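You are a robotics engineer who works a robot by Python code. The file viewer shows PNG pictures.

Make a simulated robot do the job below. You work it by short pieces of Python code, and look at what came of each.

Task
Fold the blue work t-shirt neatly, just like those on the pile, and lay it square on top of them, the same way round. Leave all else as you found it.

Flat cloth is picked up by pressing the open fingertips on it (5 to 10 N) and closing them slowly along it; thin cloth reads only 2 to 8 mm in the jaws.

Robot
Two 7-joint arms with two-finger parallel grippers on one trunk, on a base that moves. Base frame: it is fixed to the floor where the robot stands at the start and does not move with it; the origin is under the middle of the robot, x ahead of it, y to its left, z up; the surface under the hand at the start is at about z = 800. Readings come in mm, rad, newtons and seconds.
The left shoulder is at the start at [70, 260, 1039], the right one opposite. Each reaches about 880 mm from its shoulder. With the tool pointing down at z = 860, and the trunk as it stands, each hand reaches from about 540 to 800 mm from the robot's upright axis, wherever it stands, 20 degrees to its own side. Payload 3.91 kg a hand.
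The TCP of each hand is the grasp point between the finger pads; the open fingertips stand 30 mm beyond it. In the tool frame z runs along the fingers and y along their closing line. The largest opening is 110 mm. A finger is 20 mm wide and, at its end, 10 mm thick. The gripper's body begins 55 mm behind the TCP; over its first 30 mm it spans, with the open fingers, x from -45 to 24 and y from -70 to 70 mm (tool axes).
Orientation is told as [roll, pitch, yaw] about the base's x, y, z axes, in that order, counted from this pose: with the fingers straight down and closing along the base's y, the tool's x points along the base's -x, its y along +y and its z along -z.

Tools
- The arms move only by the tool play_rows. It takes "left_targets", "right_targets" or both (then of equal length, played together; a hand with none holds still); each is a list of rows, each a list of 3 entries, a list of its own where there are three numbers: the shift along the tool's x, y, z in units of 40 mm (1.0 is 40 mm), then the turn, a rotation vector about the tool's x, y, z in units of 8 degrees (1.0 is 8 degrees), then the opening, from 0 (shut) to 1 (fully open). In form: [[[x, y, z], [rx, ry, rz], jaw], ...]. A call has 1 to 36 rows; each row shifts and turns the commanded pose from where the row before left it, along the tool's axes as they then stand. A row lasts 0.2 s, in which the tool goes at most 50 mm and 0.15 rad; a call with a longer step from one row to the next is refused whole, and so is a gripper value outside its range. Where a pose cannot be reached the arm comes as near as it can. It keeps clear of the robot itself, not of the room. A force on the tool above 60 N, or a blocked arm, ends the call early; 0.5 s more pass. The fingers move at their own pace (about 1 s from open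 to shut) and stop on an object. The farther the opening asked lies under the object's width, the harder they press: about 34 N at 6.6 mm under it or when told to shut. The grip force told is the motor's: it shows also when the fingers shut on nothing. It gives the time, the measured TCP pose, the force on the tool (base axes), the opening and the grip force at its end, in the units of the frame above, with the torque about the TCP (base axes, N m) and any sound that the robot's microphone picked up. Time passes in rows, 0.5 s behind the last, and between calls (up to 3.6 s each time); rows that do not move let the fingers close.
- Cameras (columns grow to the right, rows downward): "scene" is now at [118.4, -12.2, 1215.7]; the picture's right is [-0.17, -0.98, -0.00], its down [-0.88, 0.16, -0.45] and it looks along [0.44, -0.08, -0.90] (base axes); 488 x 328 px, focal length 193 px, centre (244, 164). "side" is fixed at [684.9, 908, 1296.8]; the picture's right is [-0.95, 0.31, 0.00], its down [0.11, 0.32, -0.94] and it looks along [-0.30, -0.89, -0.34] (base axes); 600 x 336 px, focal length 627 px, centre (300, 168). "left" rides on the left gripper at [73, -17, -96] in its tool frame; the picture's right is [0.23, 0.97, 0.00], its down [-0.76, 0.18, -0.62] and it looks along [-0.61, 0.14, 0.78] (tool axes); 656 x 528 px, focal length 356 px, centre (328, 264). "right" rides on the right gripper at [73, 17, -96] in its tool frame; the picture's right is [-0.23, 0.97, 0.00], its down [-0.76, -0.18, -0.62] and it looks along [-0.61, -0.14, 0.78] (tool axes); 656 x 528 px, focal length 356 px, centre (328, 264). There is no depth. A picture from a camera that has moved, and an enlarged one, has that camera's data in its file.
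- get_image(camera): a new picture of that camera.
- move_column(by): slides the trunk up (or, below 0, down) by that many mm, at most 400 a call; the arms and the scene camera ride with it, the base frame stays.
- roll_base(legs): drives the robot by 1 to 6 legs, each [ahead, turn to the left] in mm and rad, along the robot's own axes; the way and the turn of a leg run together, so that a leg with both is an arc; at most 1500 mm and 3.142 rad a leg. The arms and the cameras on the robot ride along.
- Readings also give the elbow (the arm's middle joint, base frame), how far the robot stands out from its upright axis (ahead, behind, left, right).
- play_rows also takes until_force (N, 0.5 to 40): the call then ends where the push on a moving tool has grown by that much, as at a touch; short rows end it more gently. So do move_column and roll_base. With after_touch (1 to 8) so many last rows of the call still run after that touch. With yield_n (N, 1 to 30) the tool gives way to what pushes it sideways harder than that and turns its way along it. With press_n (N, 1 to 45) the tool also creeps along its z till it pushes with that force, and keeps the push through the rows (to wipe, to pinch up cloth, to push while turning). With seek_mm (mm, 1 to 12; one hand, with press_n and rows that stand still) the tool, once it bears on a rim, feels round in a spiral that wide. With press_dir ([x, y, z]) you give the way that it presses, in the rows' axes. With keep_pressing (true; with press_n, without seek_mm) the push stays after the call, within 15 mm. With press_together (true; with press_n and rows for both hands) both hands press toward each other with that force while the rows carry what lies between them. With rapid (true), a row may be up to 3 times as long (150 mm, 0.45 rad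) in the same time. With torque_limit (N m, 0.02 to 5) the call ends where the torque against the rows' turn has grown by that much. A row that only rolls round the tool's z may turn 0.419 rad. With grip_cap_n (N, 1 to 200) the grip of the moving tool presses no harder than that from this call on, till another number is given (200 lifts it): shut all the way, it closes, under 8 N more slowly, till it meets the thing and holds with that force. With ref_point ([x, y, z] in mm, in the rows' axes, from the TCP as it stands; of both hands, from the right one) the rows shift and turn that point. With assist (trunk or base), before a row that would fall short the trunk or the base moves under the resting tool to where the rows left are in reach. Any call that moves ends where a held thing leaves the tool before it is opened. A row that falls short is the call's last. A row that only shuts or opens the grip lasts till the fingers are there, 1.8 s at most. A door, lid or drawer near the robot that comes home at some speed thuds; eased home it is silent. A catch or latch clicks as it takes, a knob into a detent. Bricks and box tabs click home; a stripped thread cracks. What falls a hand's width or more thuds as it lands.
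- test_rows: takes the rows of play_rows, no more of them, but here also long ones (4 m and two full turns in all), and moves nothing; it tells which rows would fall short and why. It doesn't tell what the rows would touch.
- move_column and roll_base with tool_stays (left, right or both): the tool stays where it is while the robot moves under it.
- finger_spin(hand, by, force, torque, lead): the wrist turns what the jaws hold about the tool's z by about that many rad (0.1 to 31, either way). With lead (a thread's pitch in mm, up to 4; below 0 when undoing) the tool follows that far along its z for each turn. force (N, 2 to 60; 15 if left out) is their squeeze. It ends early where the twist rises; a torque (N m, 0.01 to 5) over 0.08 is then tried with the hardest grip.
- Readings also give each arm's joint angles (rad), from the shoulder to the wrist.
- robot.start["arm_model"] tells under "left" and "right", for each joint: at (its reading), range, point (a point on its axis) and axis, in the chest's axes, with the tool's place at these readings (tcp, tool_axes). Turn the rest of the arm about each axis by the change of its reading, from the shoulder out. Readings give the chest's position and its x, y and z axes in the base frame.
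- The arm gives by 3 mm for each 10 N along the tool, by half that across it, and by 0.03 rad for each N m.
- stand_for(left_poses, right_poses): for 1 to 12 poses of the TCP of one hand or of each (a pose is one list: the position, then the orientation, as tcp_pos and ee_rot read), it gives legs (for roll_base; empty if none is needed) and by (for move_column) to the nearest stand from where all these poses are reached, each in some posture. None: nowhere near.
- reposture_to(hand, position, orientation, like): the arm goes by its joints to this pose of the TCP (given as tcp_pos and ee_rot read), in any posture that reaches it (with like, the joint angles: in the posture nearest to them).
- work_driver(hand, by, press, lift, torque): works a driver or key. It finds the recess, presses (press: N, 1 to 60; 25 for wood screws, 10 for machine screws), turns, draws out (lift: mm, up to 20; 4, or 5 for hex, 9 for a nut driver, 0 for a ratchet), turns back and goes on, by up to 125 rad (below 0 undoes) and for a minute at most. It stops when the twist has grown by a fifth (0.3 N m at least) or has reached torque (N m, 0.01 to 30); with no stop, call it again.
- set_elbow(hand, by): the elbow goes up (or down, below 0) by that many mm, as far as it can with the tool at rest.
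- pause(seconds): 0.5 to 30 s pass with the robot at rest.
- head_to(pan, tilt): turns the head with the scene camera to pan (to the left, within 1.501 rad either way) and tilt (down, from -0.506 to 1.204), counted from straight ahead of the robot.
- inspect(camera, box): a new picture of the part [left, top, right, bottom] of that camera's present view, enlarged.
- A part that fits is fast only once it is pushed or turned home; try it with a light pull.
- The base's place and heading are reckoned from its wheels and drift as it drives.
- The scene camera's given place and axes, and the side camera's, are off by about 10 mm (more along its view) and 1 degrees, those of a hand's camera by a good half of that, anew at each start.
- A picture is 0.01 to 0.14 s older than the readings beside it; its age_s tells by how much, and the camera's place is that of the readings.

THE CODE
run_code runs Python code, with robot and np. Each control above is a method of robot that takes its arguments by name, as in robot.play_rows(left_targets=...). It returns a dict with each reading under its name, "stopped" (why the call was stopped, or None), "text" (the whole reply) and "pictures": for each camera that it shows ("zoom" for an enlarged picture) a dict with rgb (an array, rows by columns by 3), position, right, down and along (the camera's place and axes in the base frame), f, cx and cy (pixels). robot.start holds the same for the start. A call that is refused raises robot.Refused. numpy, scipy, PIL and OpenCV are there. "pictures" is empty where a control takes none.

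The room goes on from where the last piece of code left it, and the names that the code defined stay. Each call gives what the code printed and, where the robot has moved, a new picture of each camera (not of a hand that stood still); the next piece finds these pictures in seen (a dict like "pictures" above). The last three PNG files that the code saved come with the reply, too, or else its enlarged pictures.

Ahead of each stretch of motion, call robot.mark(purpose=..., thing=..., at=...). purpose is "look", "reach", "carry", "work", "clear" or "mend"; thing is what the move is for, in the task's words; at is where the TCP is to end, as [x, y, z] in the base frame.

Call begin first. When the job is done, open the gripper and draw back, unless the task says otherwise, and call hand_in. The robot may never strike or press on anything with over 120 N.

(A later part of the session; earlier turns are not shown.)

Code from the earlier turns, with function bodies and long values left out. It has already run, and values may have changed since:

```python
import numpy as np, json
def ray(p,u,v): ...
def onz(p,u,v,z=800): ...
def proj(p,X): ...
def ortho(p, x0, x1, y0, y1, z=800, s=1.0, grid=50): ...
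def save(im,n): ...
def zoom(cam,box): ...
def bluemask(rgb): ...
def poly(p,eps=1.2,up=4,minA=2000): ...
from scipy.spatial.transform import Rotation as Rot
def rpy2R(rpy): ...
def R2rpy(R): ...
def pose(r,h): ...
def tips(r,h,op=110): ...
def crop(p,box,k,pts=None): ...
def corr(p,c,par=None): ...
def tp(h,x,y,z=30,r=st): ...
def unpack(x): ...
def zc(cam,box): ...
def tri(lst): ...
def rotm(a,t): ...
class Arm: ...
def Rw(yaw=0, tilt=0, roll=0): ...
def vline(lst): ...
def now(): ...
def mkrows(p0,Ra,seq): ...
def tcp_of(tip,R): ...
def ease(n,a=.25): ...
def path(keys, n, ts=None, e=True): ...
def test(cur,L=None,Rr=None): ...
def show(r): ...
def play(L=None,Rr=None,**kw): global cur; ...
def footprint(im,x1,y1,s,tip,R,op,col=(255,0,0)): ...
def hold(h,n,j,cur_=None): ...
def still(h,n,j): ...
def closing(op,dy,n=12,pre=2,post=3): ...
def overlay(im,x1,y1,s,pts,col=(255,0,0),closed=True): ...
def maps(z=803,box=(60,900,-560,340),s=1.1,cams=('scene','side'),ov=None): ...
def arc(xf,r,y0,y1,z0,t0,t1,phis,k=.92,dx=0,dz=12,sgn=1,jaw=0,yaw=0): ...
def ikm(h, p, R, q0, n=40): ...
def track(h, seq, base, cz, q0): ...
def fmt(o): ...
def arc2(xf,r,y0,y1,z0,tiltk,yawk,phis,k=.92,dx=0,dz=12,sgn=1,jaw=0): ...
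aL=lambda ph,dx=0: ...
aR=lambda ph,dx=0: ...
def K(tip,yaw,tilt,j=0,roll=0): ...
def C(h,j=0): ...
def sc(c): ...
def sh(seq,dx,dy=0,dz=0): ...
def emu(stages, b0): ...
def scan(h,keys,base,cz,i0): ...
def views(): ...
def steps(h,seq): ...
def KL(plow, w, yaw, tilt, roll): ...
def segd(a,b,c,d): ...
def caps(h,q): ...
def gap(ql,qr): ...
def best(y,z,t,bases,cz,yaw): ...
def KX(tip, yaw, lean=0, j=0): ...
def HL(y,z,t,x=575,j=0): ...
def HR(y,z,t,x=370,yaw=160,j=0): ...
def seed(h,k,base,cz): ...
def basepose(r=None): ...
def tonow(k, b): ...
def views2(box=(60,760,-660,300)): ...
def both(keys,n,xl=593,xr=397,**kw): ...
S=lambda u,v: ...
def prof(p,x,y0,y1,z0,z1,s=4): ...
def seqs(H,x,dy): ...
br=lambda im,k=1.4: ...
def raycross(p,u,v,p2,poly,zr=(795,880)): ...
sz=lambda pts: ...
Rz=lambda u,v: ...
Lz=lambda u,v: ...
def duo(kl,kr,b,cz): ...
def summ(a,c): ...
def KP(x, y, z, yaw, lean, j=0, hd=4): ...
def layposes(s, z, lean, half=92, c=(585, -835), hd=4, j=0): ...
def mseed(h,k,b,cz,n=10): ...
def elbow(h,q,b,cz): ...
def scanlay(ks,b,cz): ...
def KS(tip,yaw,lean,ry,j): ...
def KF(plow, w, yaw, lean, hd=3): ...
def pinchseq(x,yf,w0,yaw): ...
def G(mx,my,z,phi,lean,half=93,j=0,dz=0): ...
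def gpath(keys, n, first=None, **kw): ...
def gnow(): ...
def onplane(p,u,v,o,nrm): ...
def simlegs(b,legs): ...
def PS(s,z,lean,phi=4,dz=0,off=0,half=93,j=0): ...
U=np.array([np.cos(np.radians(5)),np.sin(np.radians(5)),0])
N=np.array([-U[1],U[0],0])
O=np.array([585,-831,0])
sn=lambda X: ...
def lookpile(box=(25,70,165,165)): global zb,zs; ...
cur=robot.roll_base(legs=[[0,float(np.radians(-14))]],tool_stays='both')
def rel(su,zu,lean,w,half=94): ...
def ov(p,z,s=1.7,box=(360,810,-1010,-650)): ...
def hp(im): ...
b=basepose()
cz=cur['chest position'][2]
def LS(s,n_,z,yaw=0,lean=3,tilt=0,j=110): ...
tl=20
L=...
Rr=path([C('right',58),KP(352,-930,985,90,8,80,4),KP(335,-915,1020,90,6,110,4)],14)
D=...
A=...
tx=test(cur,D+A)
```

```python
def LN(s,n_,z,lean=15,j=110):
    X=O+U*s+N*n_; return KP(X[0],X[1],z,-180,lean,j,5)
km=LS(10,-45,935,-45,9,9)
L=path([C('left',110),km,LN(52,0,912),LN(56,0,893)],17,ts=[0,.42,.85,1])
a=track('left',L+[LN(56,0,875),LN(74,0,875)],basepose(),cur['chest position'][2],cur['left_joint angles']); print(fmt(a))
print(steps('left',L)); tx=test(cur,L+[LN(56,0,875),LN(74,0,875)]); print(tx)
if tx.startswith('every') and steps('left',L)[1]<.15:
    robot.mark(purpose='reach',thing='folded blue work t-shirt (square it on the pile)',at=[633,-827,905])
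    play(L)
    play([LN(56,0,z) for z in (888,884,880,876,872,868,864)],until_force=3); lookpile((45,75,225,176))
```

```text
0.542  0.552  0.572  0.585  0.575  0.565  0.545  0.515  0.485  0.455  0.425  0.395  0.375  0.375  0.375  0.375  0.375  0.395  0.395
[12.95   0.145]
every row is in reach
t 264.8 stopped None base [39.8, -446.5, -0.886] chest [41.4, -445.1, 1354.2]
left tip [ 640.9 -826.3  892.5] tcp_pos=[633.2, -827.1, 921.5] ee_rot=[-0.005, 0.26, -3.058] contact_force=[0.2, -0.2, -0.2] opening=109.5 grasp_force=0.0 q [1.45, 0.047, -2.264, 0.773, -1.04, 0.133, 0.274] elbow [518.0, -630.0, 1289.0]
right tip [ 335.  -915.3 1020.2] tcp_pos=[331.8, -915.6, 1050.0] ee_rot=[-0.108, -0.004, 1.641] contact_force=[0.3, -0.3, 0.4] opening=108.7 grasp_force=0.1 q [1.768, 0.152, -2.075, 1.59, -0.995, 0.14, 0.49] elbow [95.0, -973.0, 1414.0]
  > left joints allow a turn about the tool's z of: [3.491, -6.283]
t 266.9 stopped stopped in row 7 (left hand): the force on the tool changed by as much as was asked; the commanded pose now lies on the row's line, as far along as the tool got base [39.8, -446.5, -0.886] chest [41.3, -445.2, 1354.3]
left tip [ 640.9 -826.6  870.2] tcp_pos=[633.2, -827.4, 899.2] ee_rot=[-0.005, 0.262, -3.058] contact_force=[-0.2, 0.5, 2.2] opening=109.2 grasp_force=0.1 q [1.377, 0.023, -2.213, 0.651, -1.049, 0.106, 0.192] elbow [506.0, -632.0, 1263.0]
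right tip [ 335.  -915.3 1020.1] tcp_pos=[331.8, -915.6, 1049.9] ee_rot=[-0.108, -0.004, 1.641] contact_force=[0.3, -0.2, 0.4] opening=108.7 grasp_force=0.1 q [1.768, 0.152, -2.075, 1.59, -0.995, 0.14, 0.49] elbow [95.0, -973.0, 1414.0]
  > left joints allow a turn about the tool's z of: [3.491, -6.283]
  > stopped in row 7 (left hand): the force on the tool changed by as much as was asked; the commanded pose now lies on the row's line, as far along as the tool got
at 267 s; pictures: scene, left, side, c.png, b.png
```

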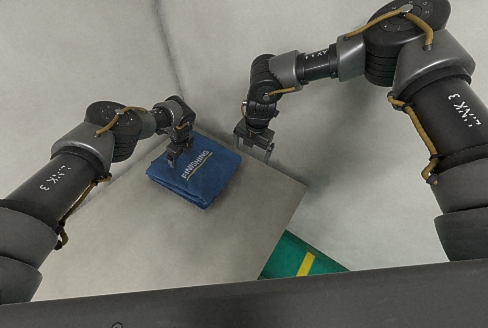

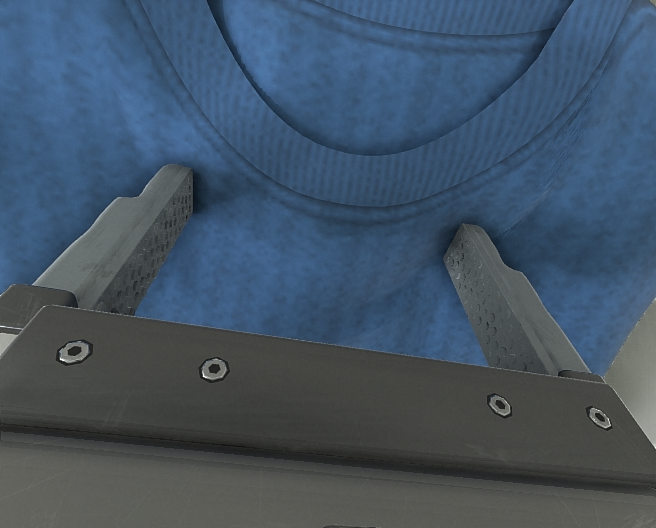

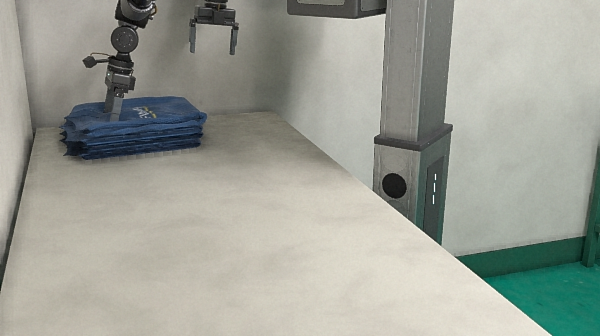

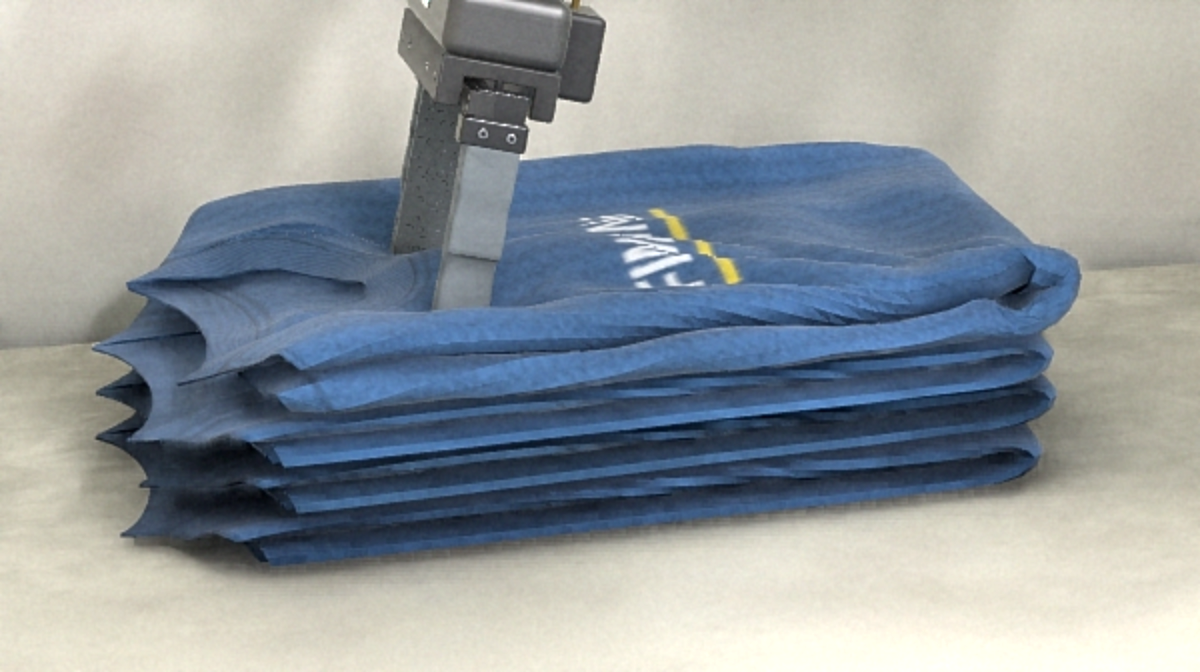

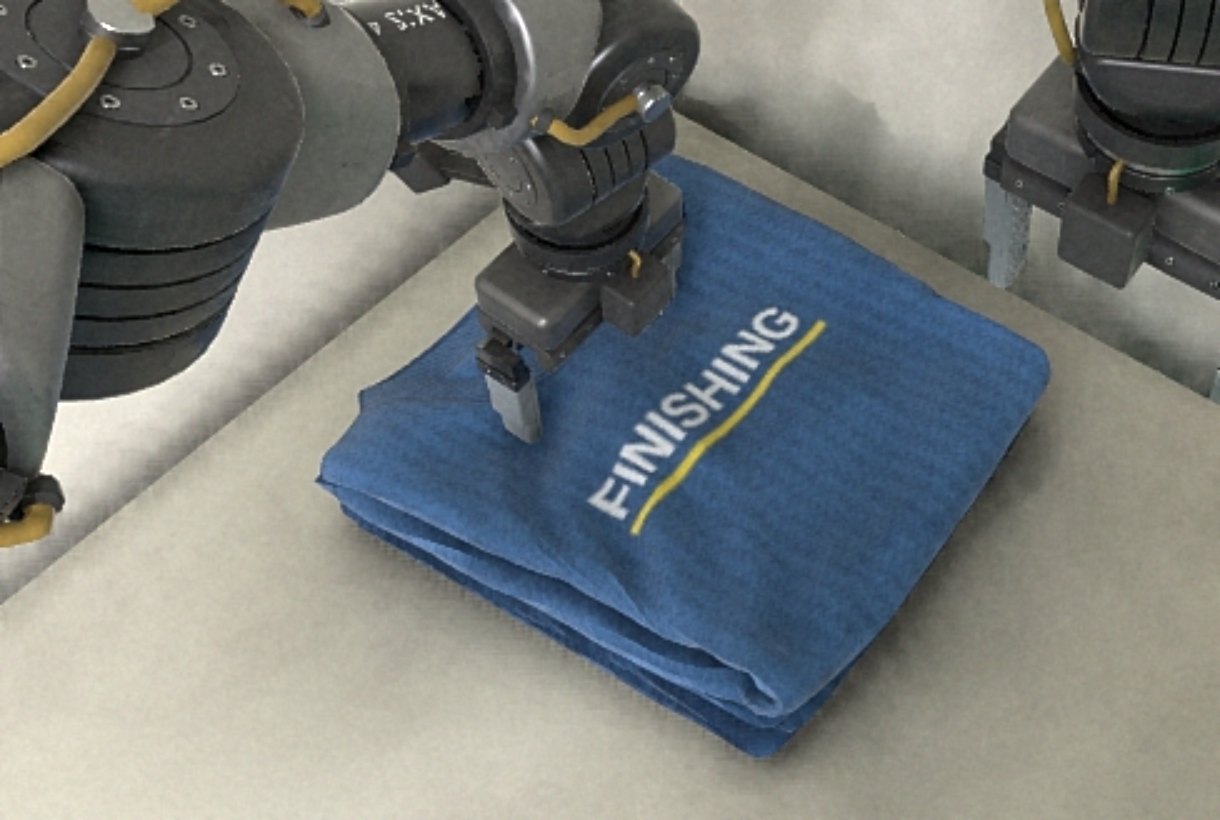

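```python
def slide(d,n,pre=2):
    R=pose(cur,'left')[1]; v=R.T@(U*d/n)/40
    return [[[0,0,0],[0,0,0],1.0]]*pre+[[[float(x) for x in v],[0,0,0],1.0]]*n
robot.mark(purpose='work',thing='folded blue work t-shirt (square it on the pile)',at=[650,-826,897])
cur=robot.play_rows(left_targets=slide(10,5),press_n=5); show(cur); lookpile((45,75,225,176))
```

```text
t 268.6 stopped None base [39.7, -446.5, -0.886] chest [40.5, -445.0, 1354.3]
left tip [ 648.9 -826.1  869.4] tcp_pos=[641.3, -826.8, 898.4] ee_rot=[-0.003, 0.258, -3.058] contact_force=[-2.6, -0.1, 3.4] opening=109.2 grasp_force=0.0 q [1.367, 0.016, -2.229, 0.599, -1.038, 0.14, 0.161] elbow [504.0, -632.0, 1258.9]
right tip [ 334.3 -915.2 1020.5] tcp_pos=[331.1, -915.5, 1050.3] ee_rot=[-0.108, -0.004, 1.641] contact_force=[0.3, -0.1, 0.2] opening=108.7 grasp_force=0.0 q [1.768, 0.152, -2.075, 1.59, -0.995, 0.138, 0.49] elbow [95.0, -973.0, 1414.0]
  > left joints allow a turn about the tool's z of: [3.316, -6.283]
at 269 s; pictures: scene, left, side, c.png, b.png
```

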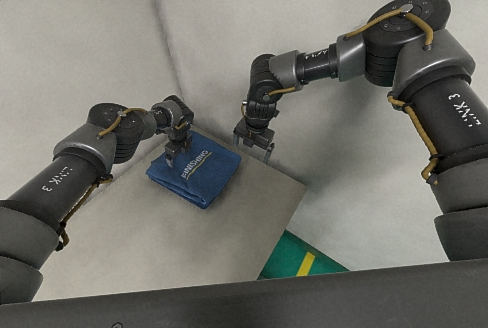

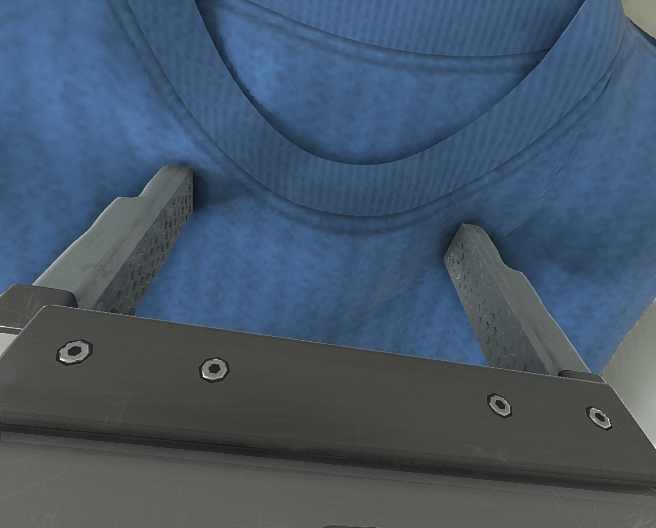

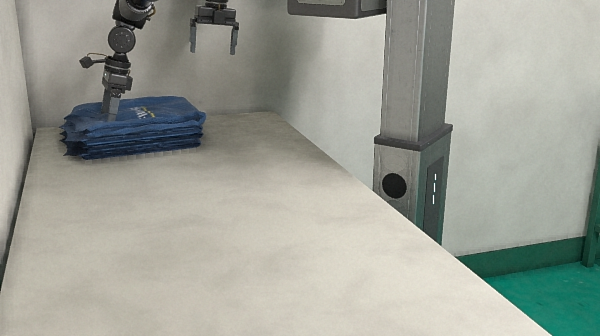

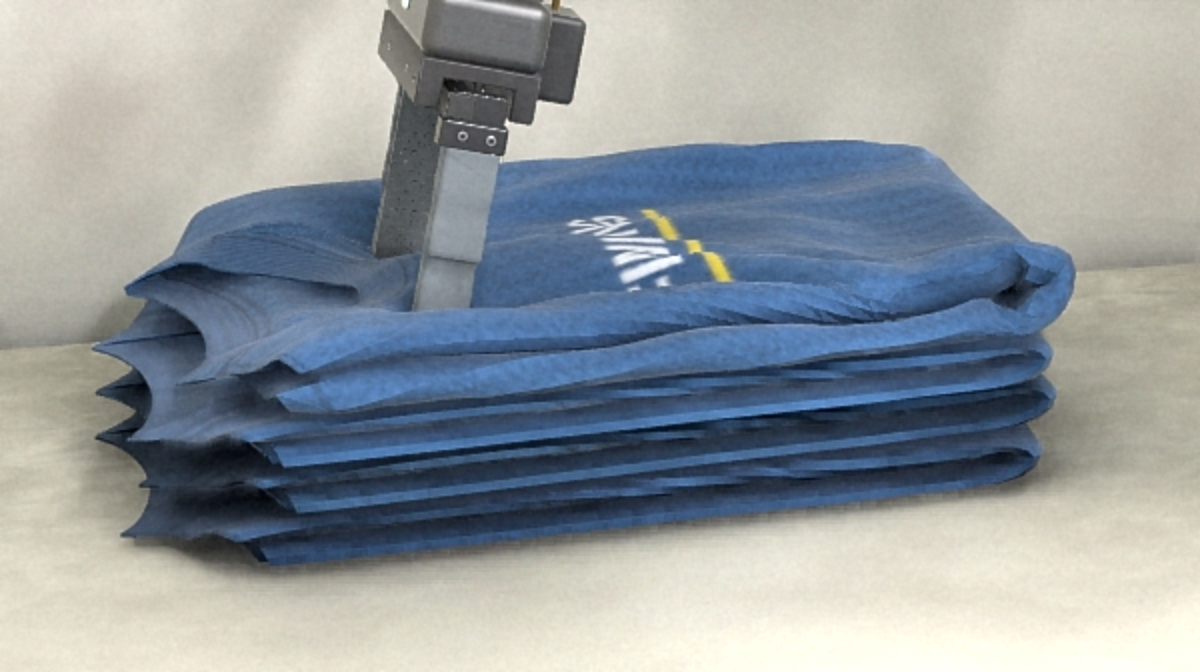

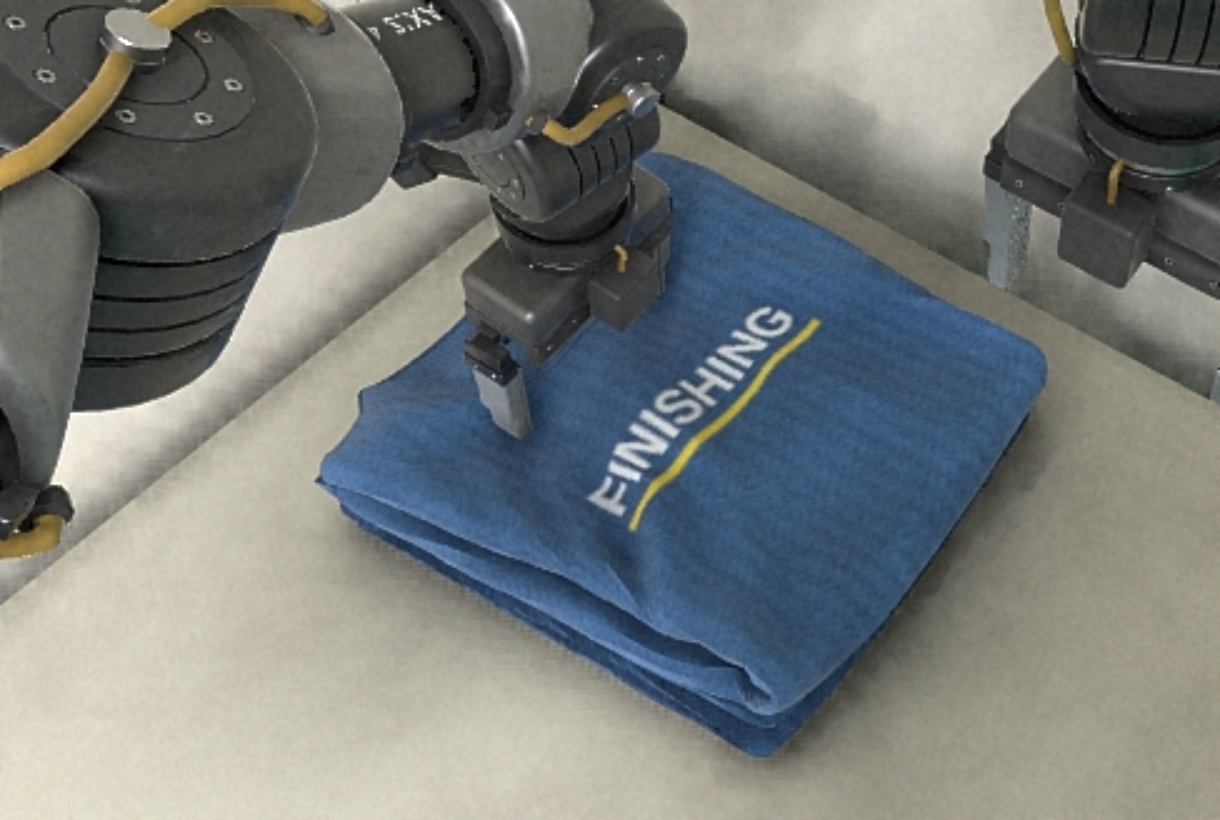

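```python
robot.mark(purpose='clear',thing='folded blue work t-shirt',at=[540,-780,950])
L=[LN(62,0,868),LN(59,0,868),LN(58,0,871),LN(58,0,882)]+path([LN(58,0,882),LN(48,6,905),LN(0,32,922,11,100),LN(-52,52,918,8,88)],9)
print(steps('left',L)); tx=test(cur,L); print(tx)
if tx.startswith('every'):
    play(L); lookpile((45,75,225,176)); save(br(sc('left')['rgb'],1.3),'a.png')
```

```text
[25.723  0.028]
every row is in reach
t 272.0 stopped None base [39.8, -446.5, -0.886] chest [41.0, -445.4, 1353.6]
left tip [ 530.  -783.1  916.5] tcp_pos=[525.6, -783.5, 946.2] ee_rot=[0.0, 0.147, -3.051] contact_force=[-0.1, -0.2, 0.1] opening=87.4 grasp_force=0.1 q [1.497, 0.216, -2.004, 1.372, -1.197, -0.106, 0.588] elbow [564.0, -592.0, 1313.0]
right tip [ 334.7 -915.4 1020.3] tcp_pos=[331.5, -915.7, 1050.1] ee_rot=[-0.108, -0.004, 1.641] contact_force=[0.4, 0.1, 0.2] opening=108.7 grasp_force=0.0 q [1.77, 0.154, -2.075, 1.592, -0.997, 0.14, 0.49] elbow [95.0, -973.0, 1414.0]
  > left joints allow a turn about the tool's z of: [3.84, -2.443]
at 272 s; pictures: scene, left, side, c.png, b.png, a.png
```

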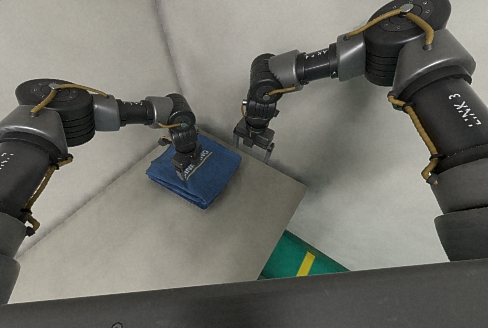

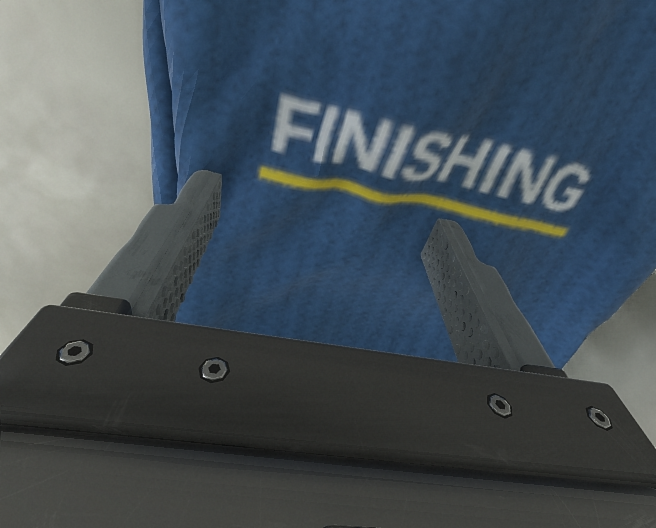

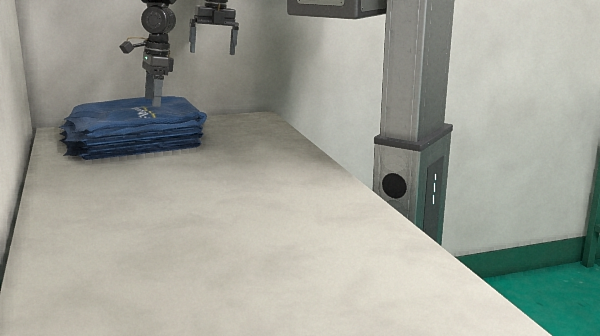

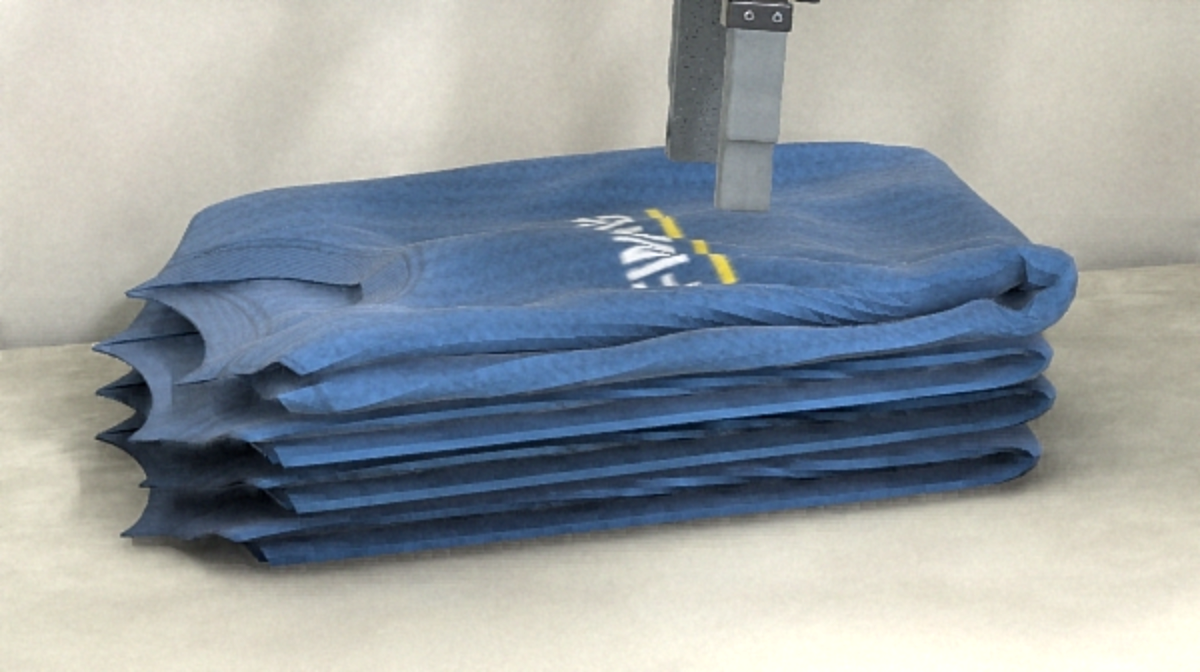

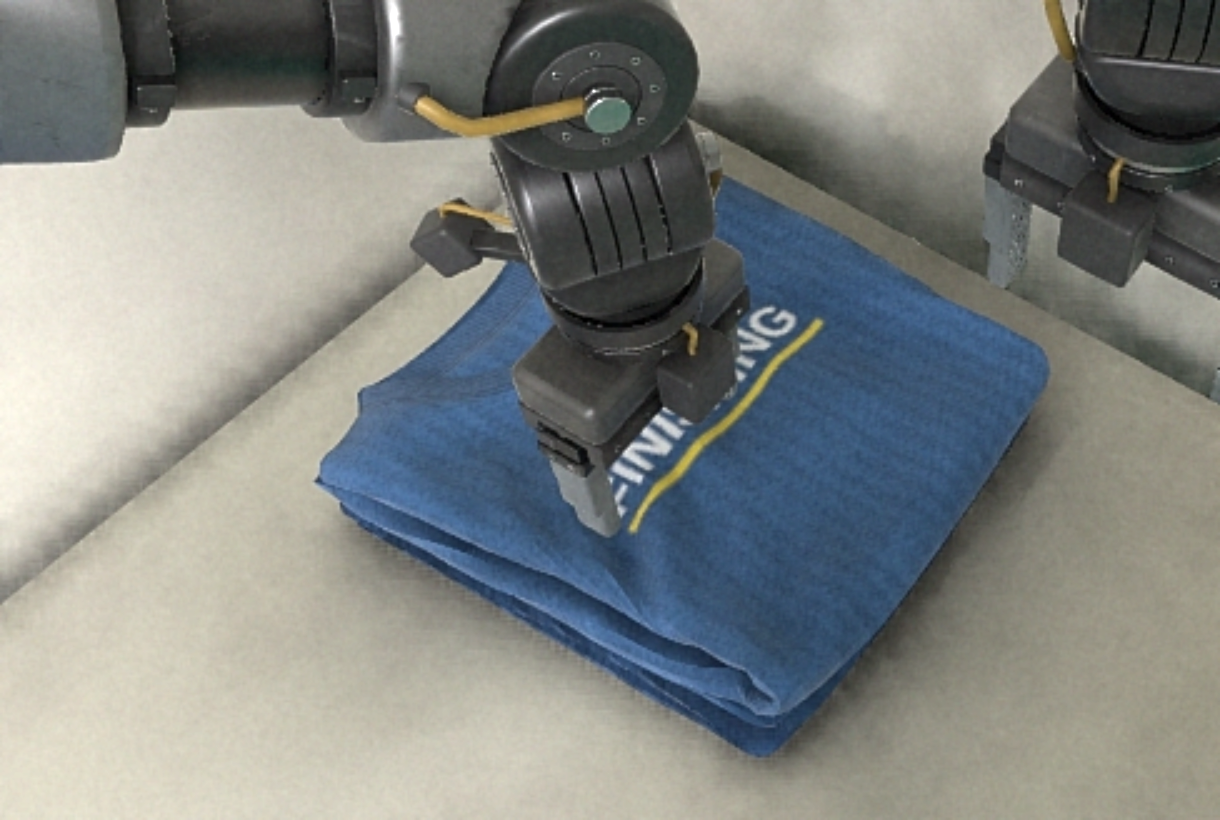

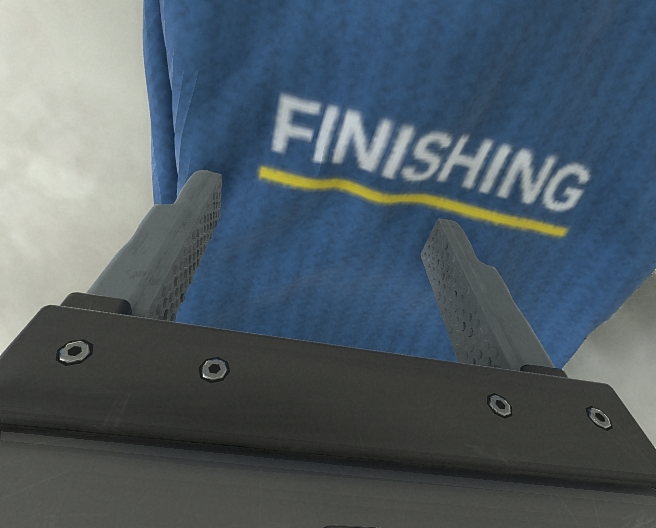

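```python
D=[LN(-58,54,z,8,88) for z in (905,894,885,879,875,871,867,863)]
A=[LN(-58,54+d/2,863,8,88+d) for d in (4,8,12,16,16)]+[LN(-58,62,873,8,104),LN(-58,63,892,8,104)]
tx=test(cur,D+A); print(tx)
if tx.startswith('every'):
    robot.mark(purpose='work',thing='folded blue work t-shirt (smooth the left side)',at=[518,-775,900])
    play(D+A,until_force=2.5,after_touch=len(A)); lookpile((45,75,225,176)); save(br(sc('left')['rgb'],1.3),'a.png')
```

```text
every row is in reach
t 276.6 stopped None base [39.7, -446.5, -0.886] chest [40.9, -444.9, 1353.6]
left tip [ 521.3 -772.8  900.4] tcp_pos=[517.2, -773.1, 930.1] ee_rot=[0.003, 0.138, -3.058] contact_force=[-0.1, -0.3, 0.0] opening=103.5 grasp_force=0.2 q [1.459, 0.232, -1.995, 1.405, -1.185, -0.152, 0.597] elbow [567.0, -586.0, 1300.0]
right tip [ 334.7 -915.1 1020.4] tcp_pos=[331.5, -915.4, 1050.2] ee_rot=[-0.108, -0.004, 1.641] contact_force=[0.3, 0.0, 0.1] opening=108.7 grasp_force=0.2 q [1.77, 0.154, -2.075, 1.59, -0.997, 0.14, 0.49] elbow [95.0, -973.0, 1414.0]
  > left joints allow a turn about the tool's z of: [3.84, -2.443]
  > a touch in row 8; it went on from row 9
at 277 s; pictures: scene, left, side, c.png, b.png, a.png
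```

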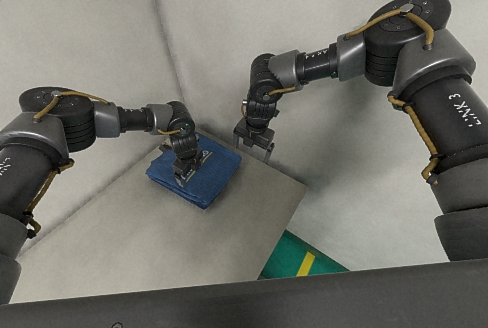

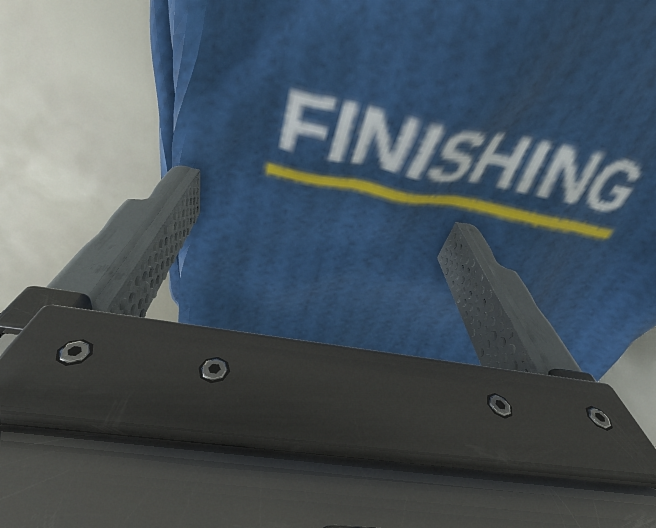

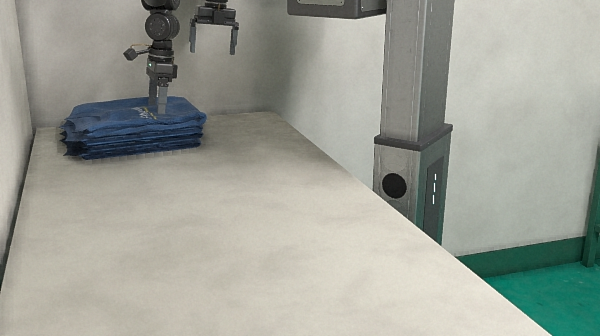

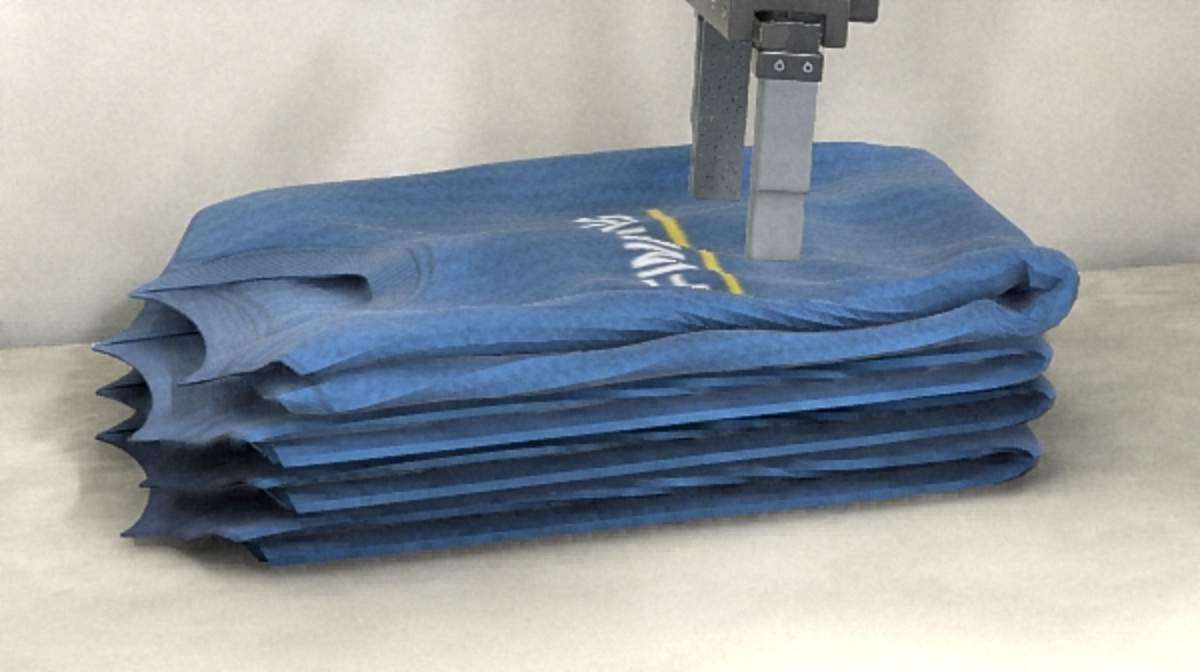

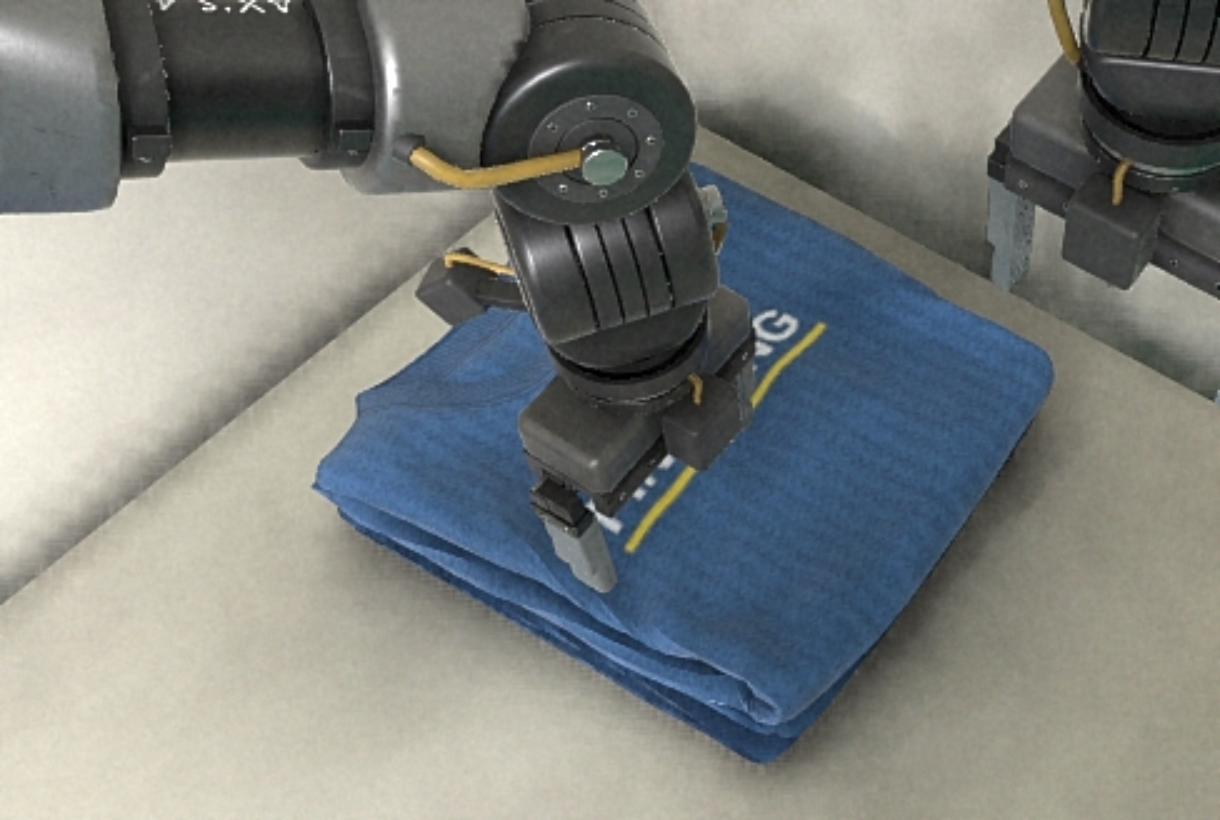

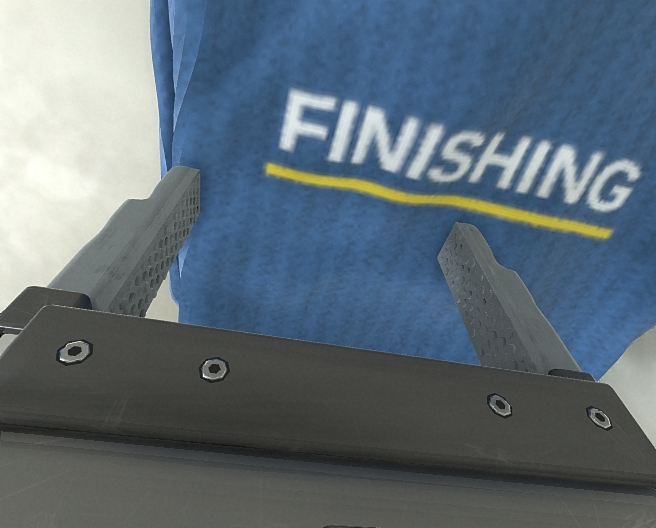

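```python
L=path([C('left',104),KP(525,-735,975,-175,6,110,0),KP(545,-520,1030,-165,0,110,0)],12,ts=[0,.35,1])
print(steps('left',L)); tx=test(cur,L); print(tx)
if tx.startswith('every'):
    robot.mark(purpose='clear',thing='folded blue work t-shirt',at=[545,-520,1060])
    play(L); lookpile((45,75,225,176))
    za=zc('scene',[135,120,260,215]); save(ov(za,880,2.1),'a.png')
```

```text
[4.212e+01 3.200e-02]
every row is in reach
t 279.5 stopped None base [39.8, -446.5, -0.886] chest [41.6, -444.9, 1354.0]
left tip [ 544.3 -520.3 1029.5] tcp_pos=[544.3, -520.1, 1059.5] ee_rot=[0.005, -0.002, -2.88] contact_force=[0.0, 0.4, 0.2] opening=107.6 grasp_force=0.1 q [1.81, 0.965, -2.044, 2.342, -1.274, -0.096, 0.911] elbow [664.0, -331.0, 1397.0]
right tip [ 335.1 -915.1 1020.3] tcp_pos=[331.9, -915.4, 1050.1] ee_rot=[-0.108, -0.004, 1.641] contact_force=[0.1, 0.3, 0.2] opening=108.7 grasp_force=0.1 q [1.772, 0.152, -2.079, 1.592, -0.991, 0.141, 0.492] elbow [95.0, -973.0, 1415.0]
  > left joints allow a turn about the tool's z of: [3.84, -2.094]
at 279 s; pictures: scene, left, side, c.png, b.png, a.png
```

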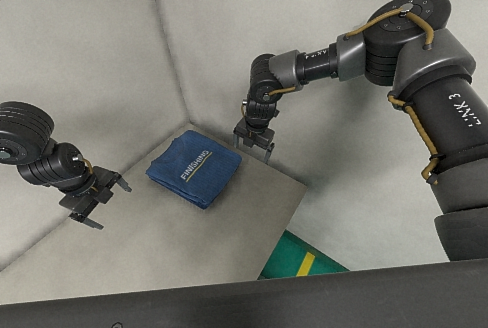

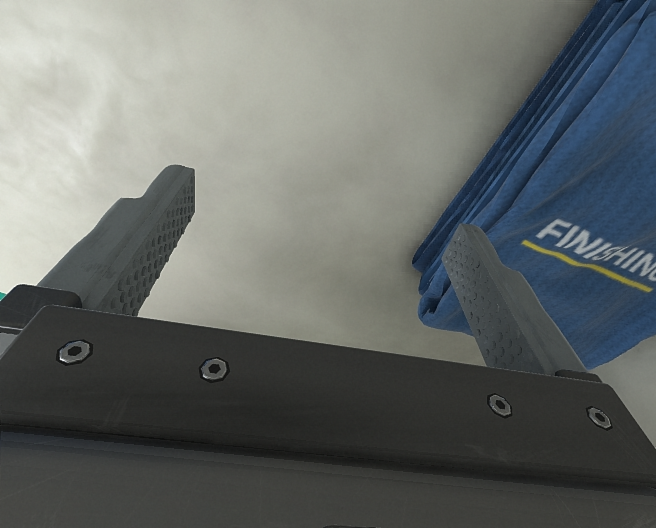

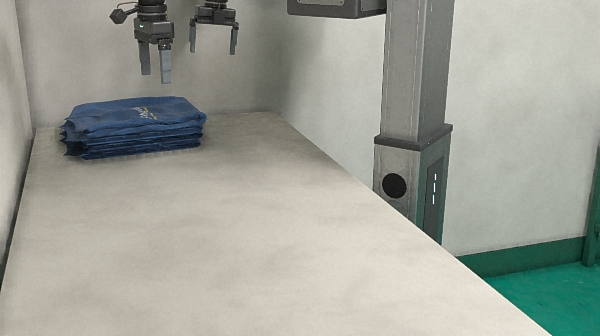

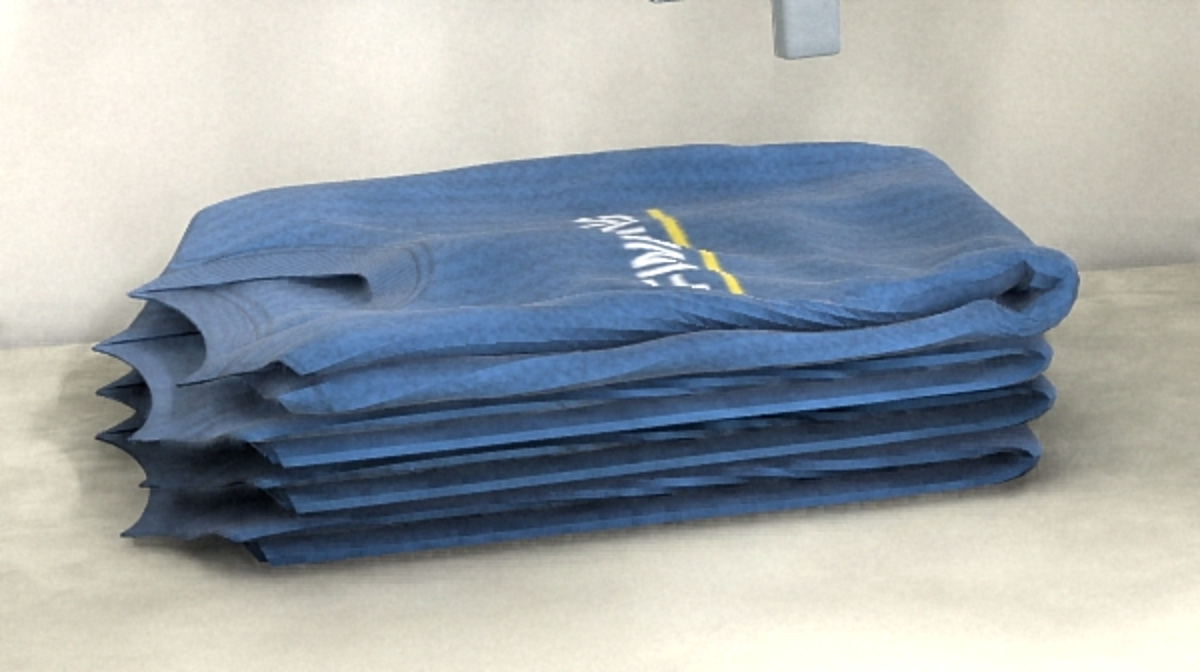

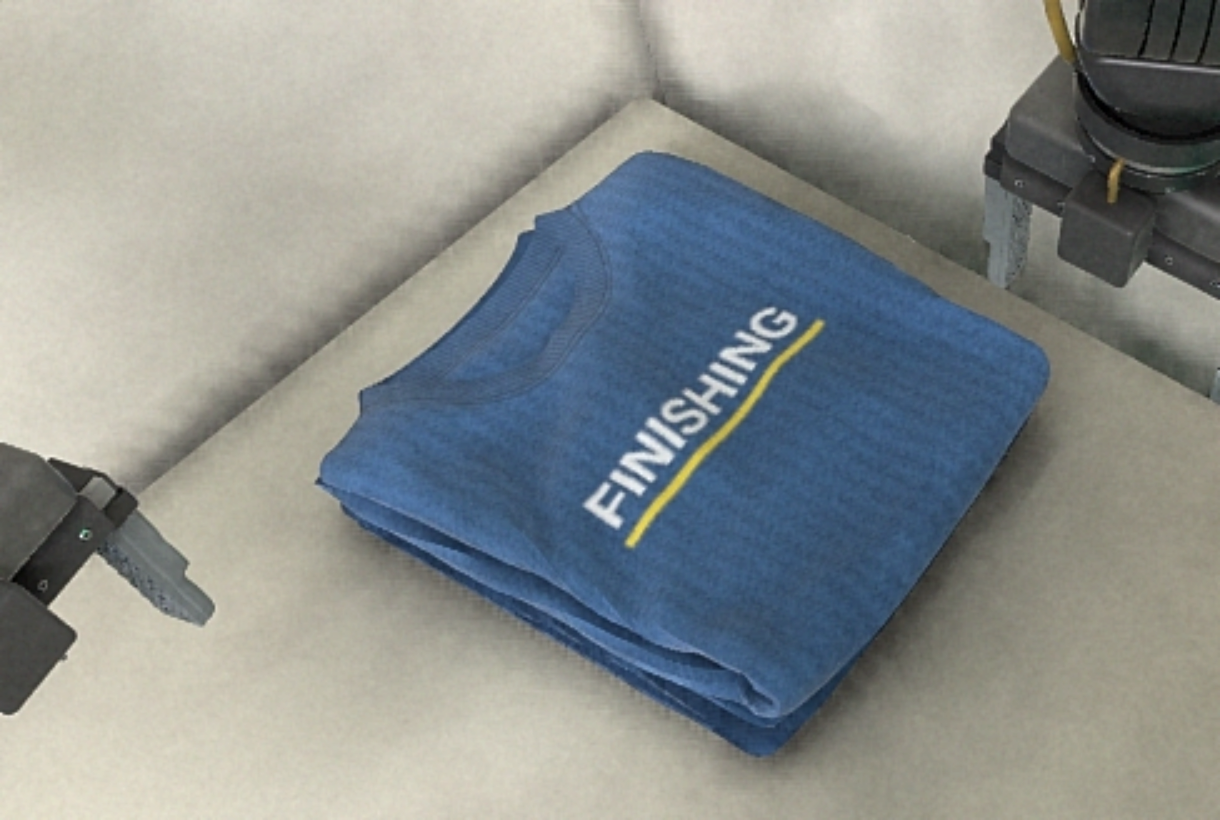

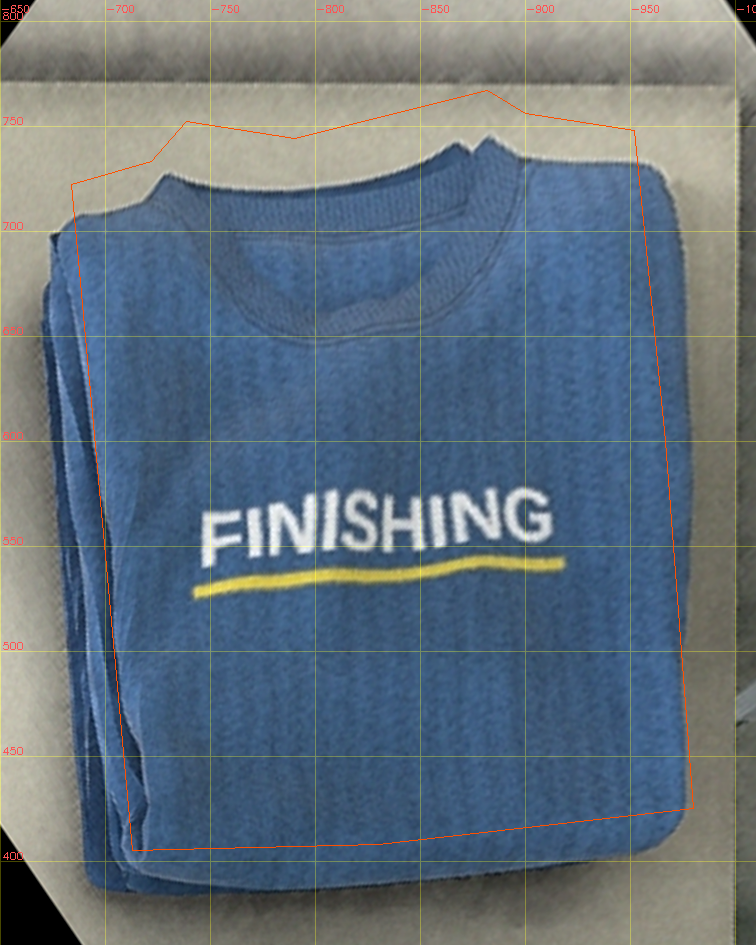

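Request:
hand_in()

```text
Handed in.
```

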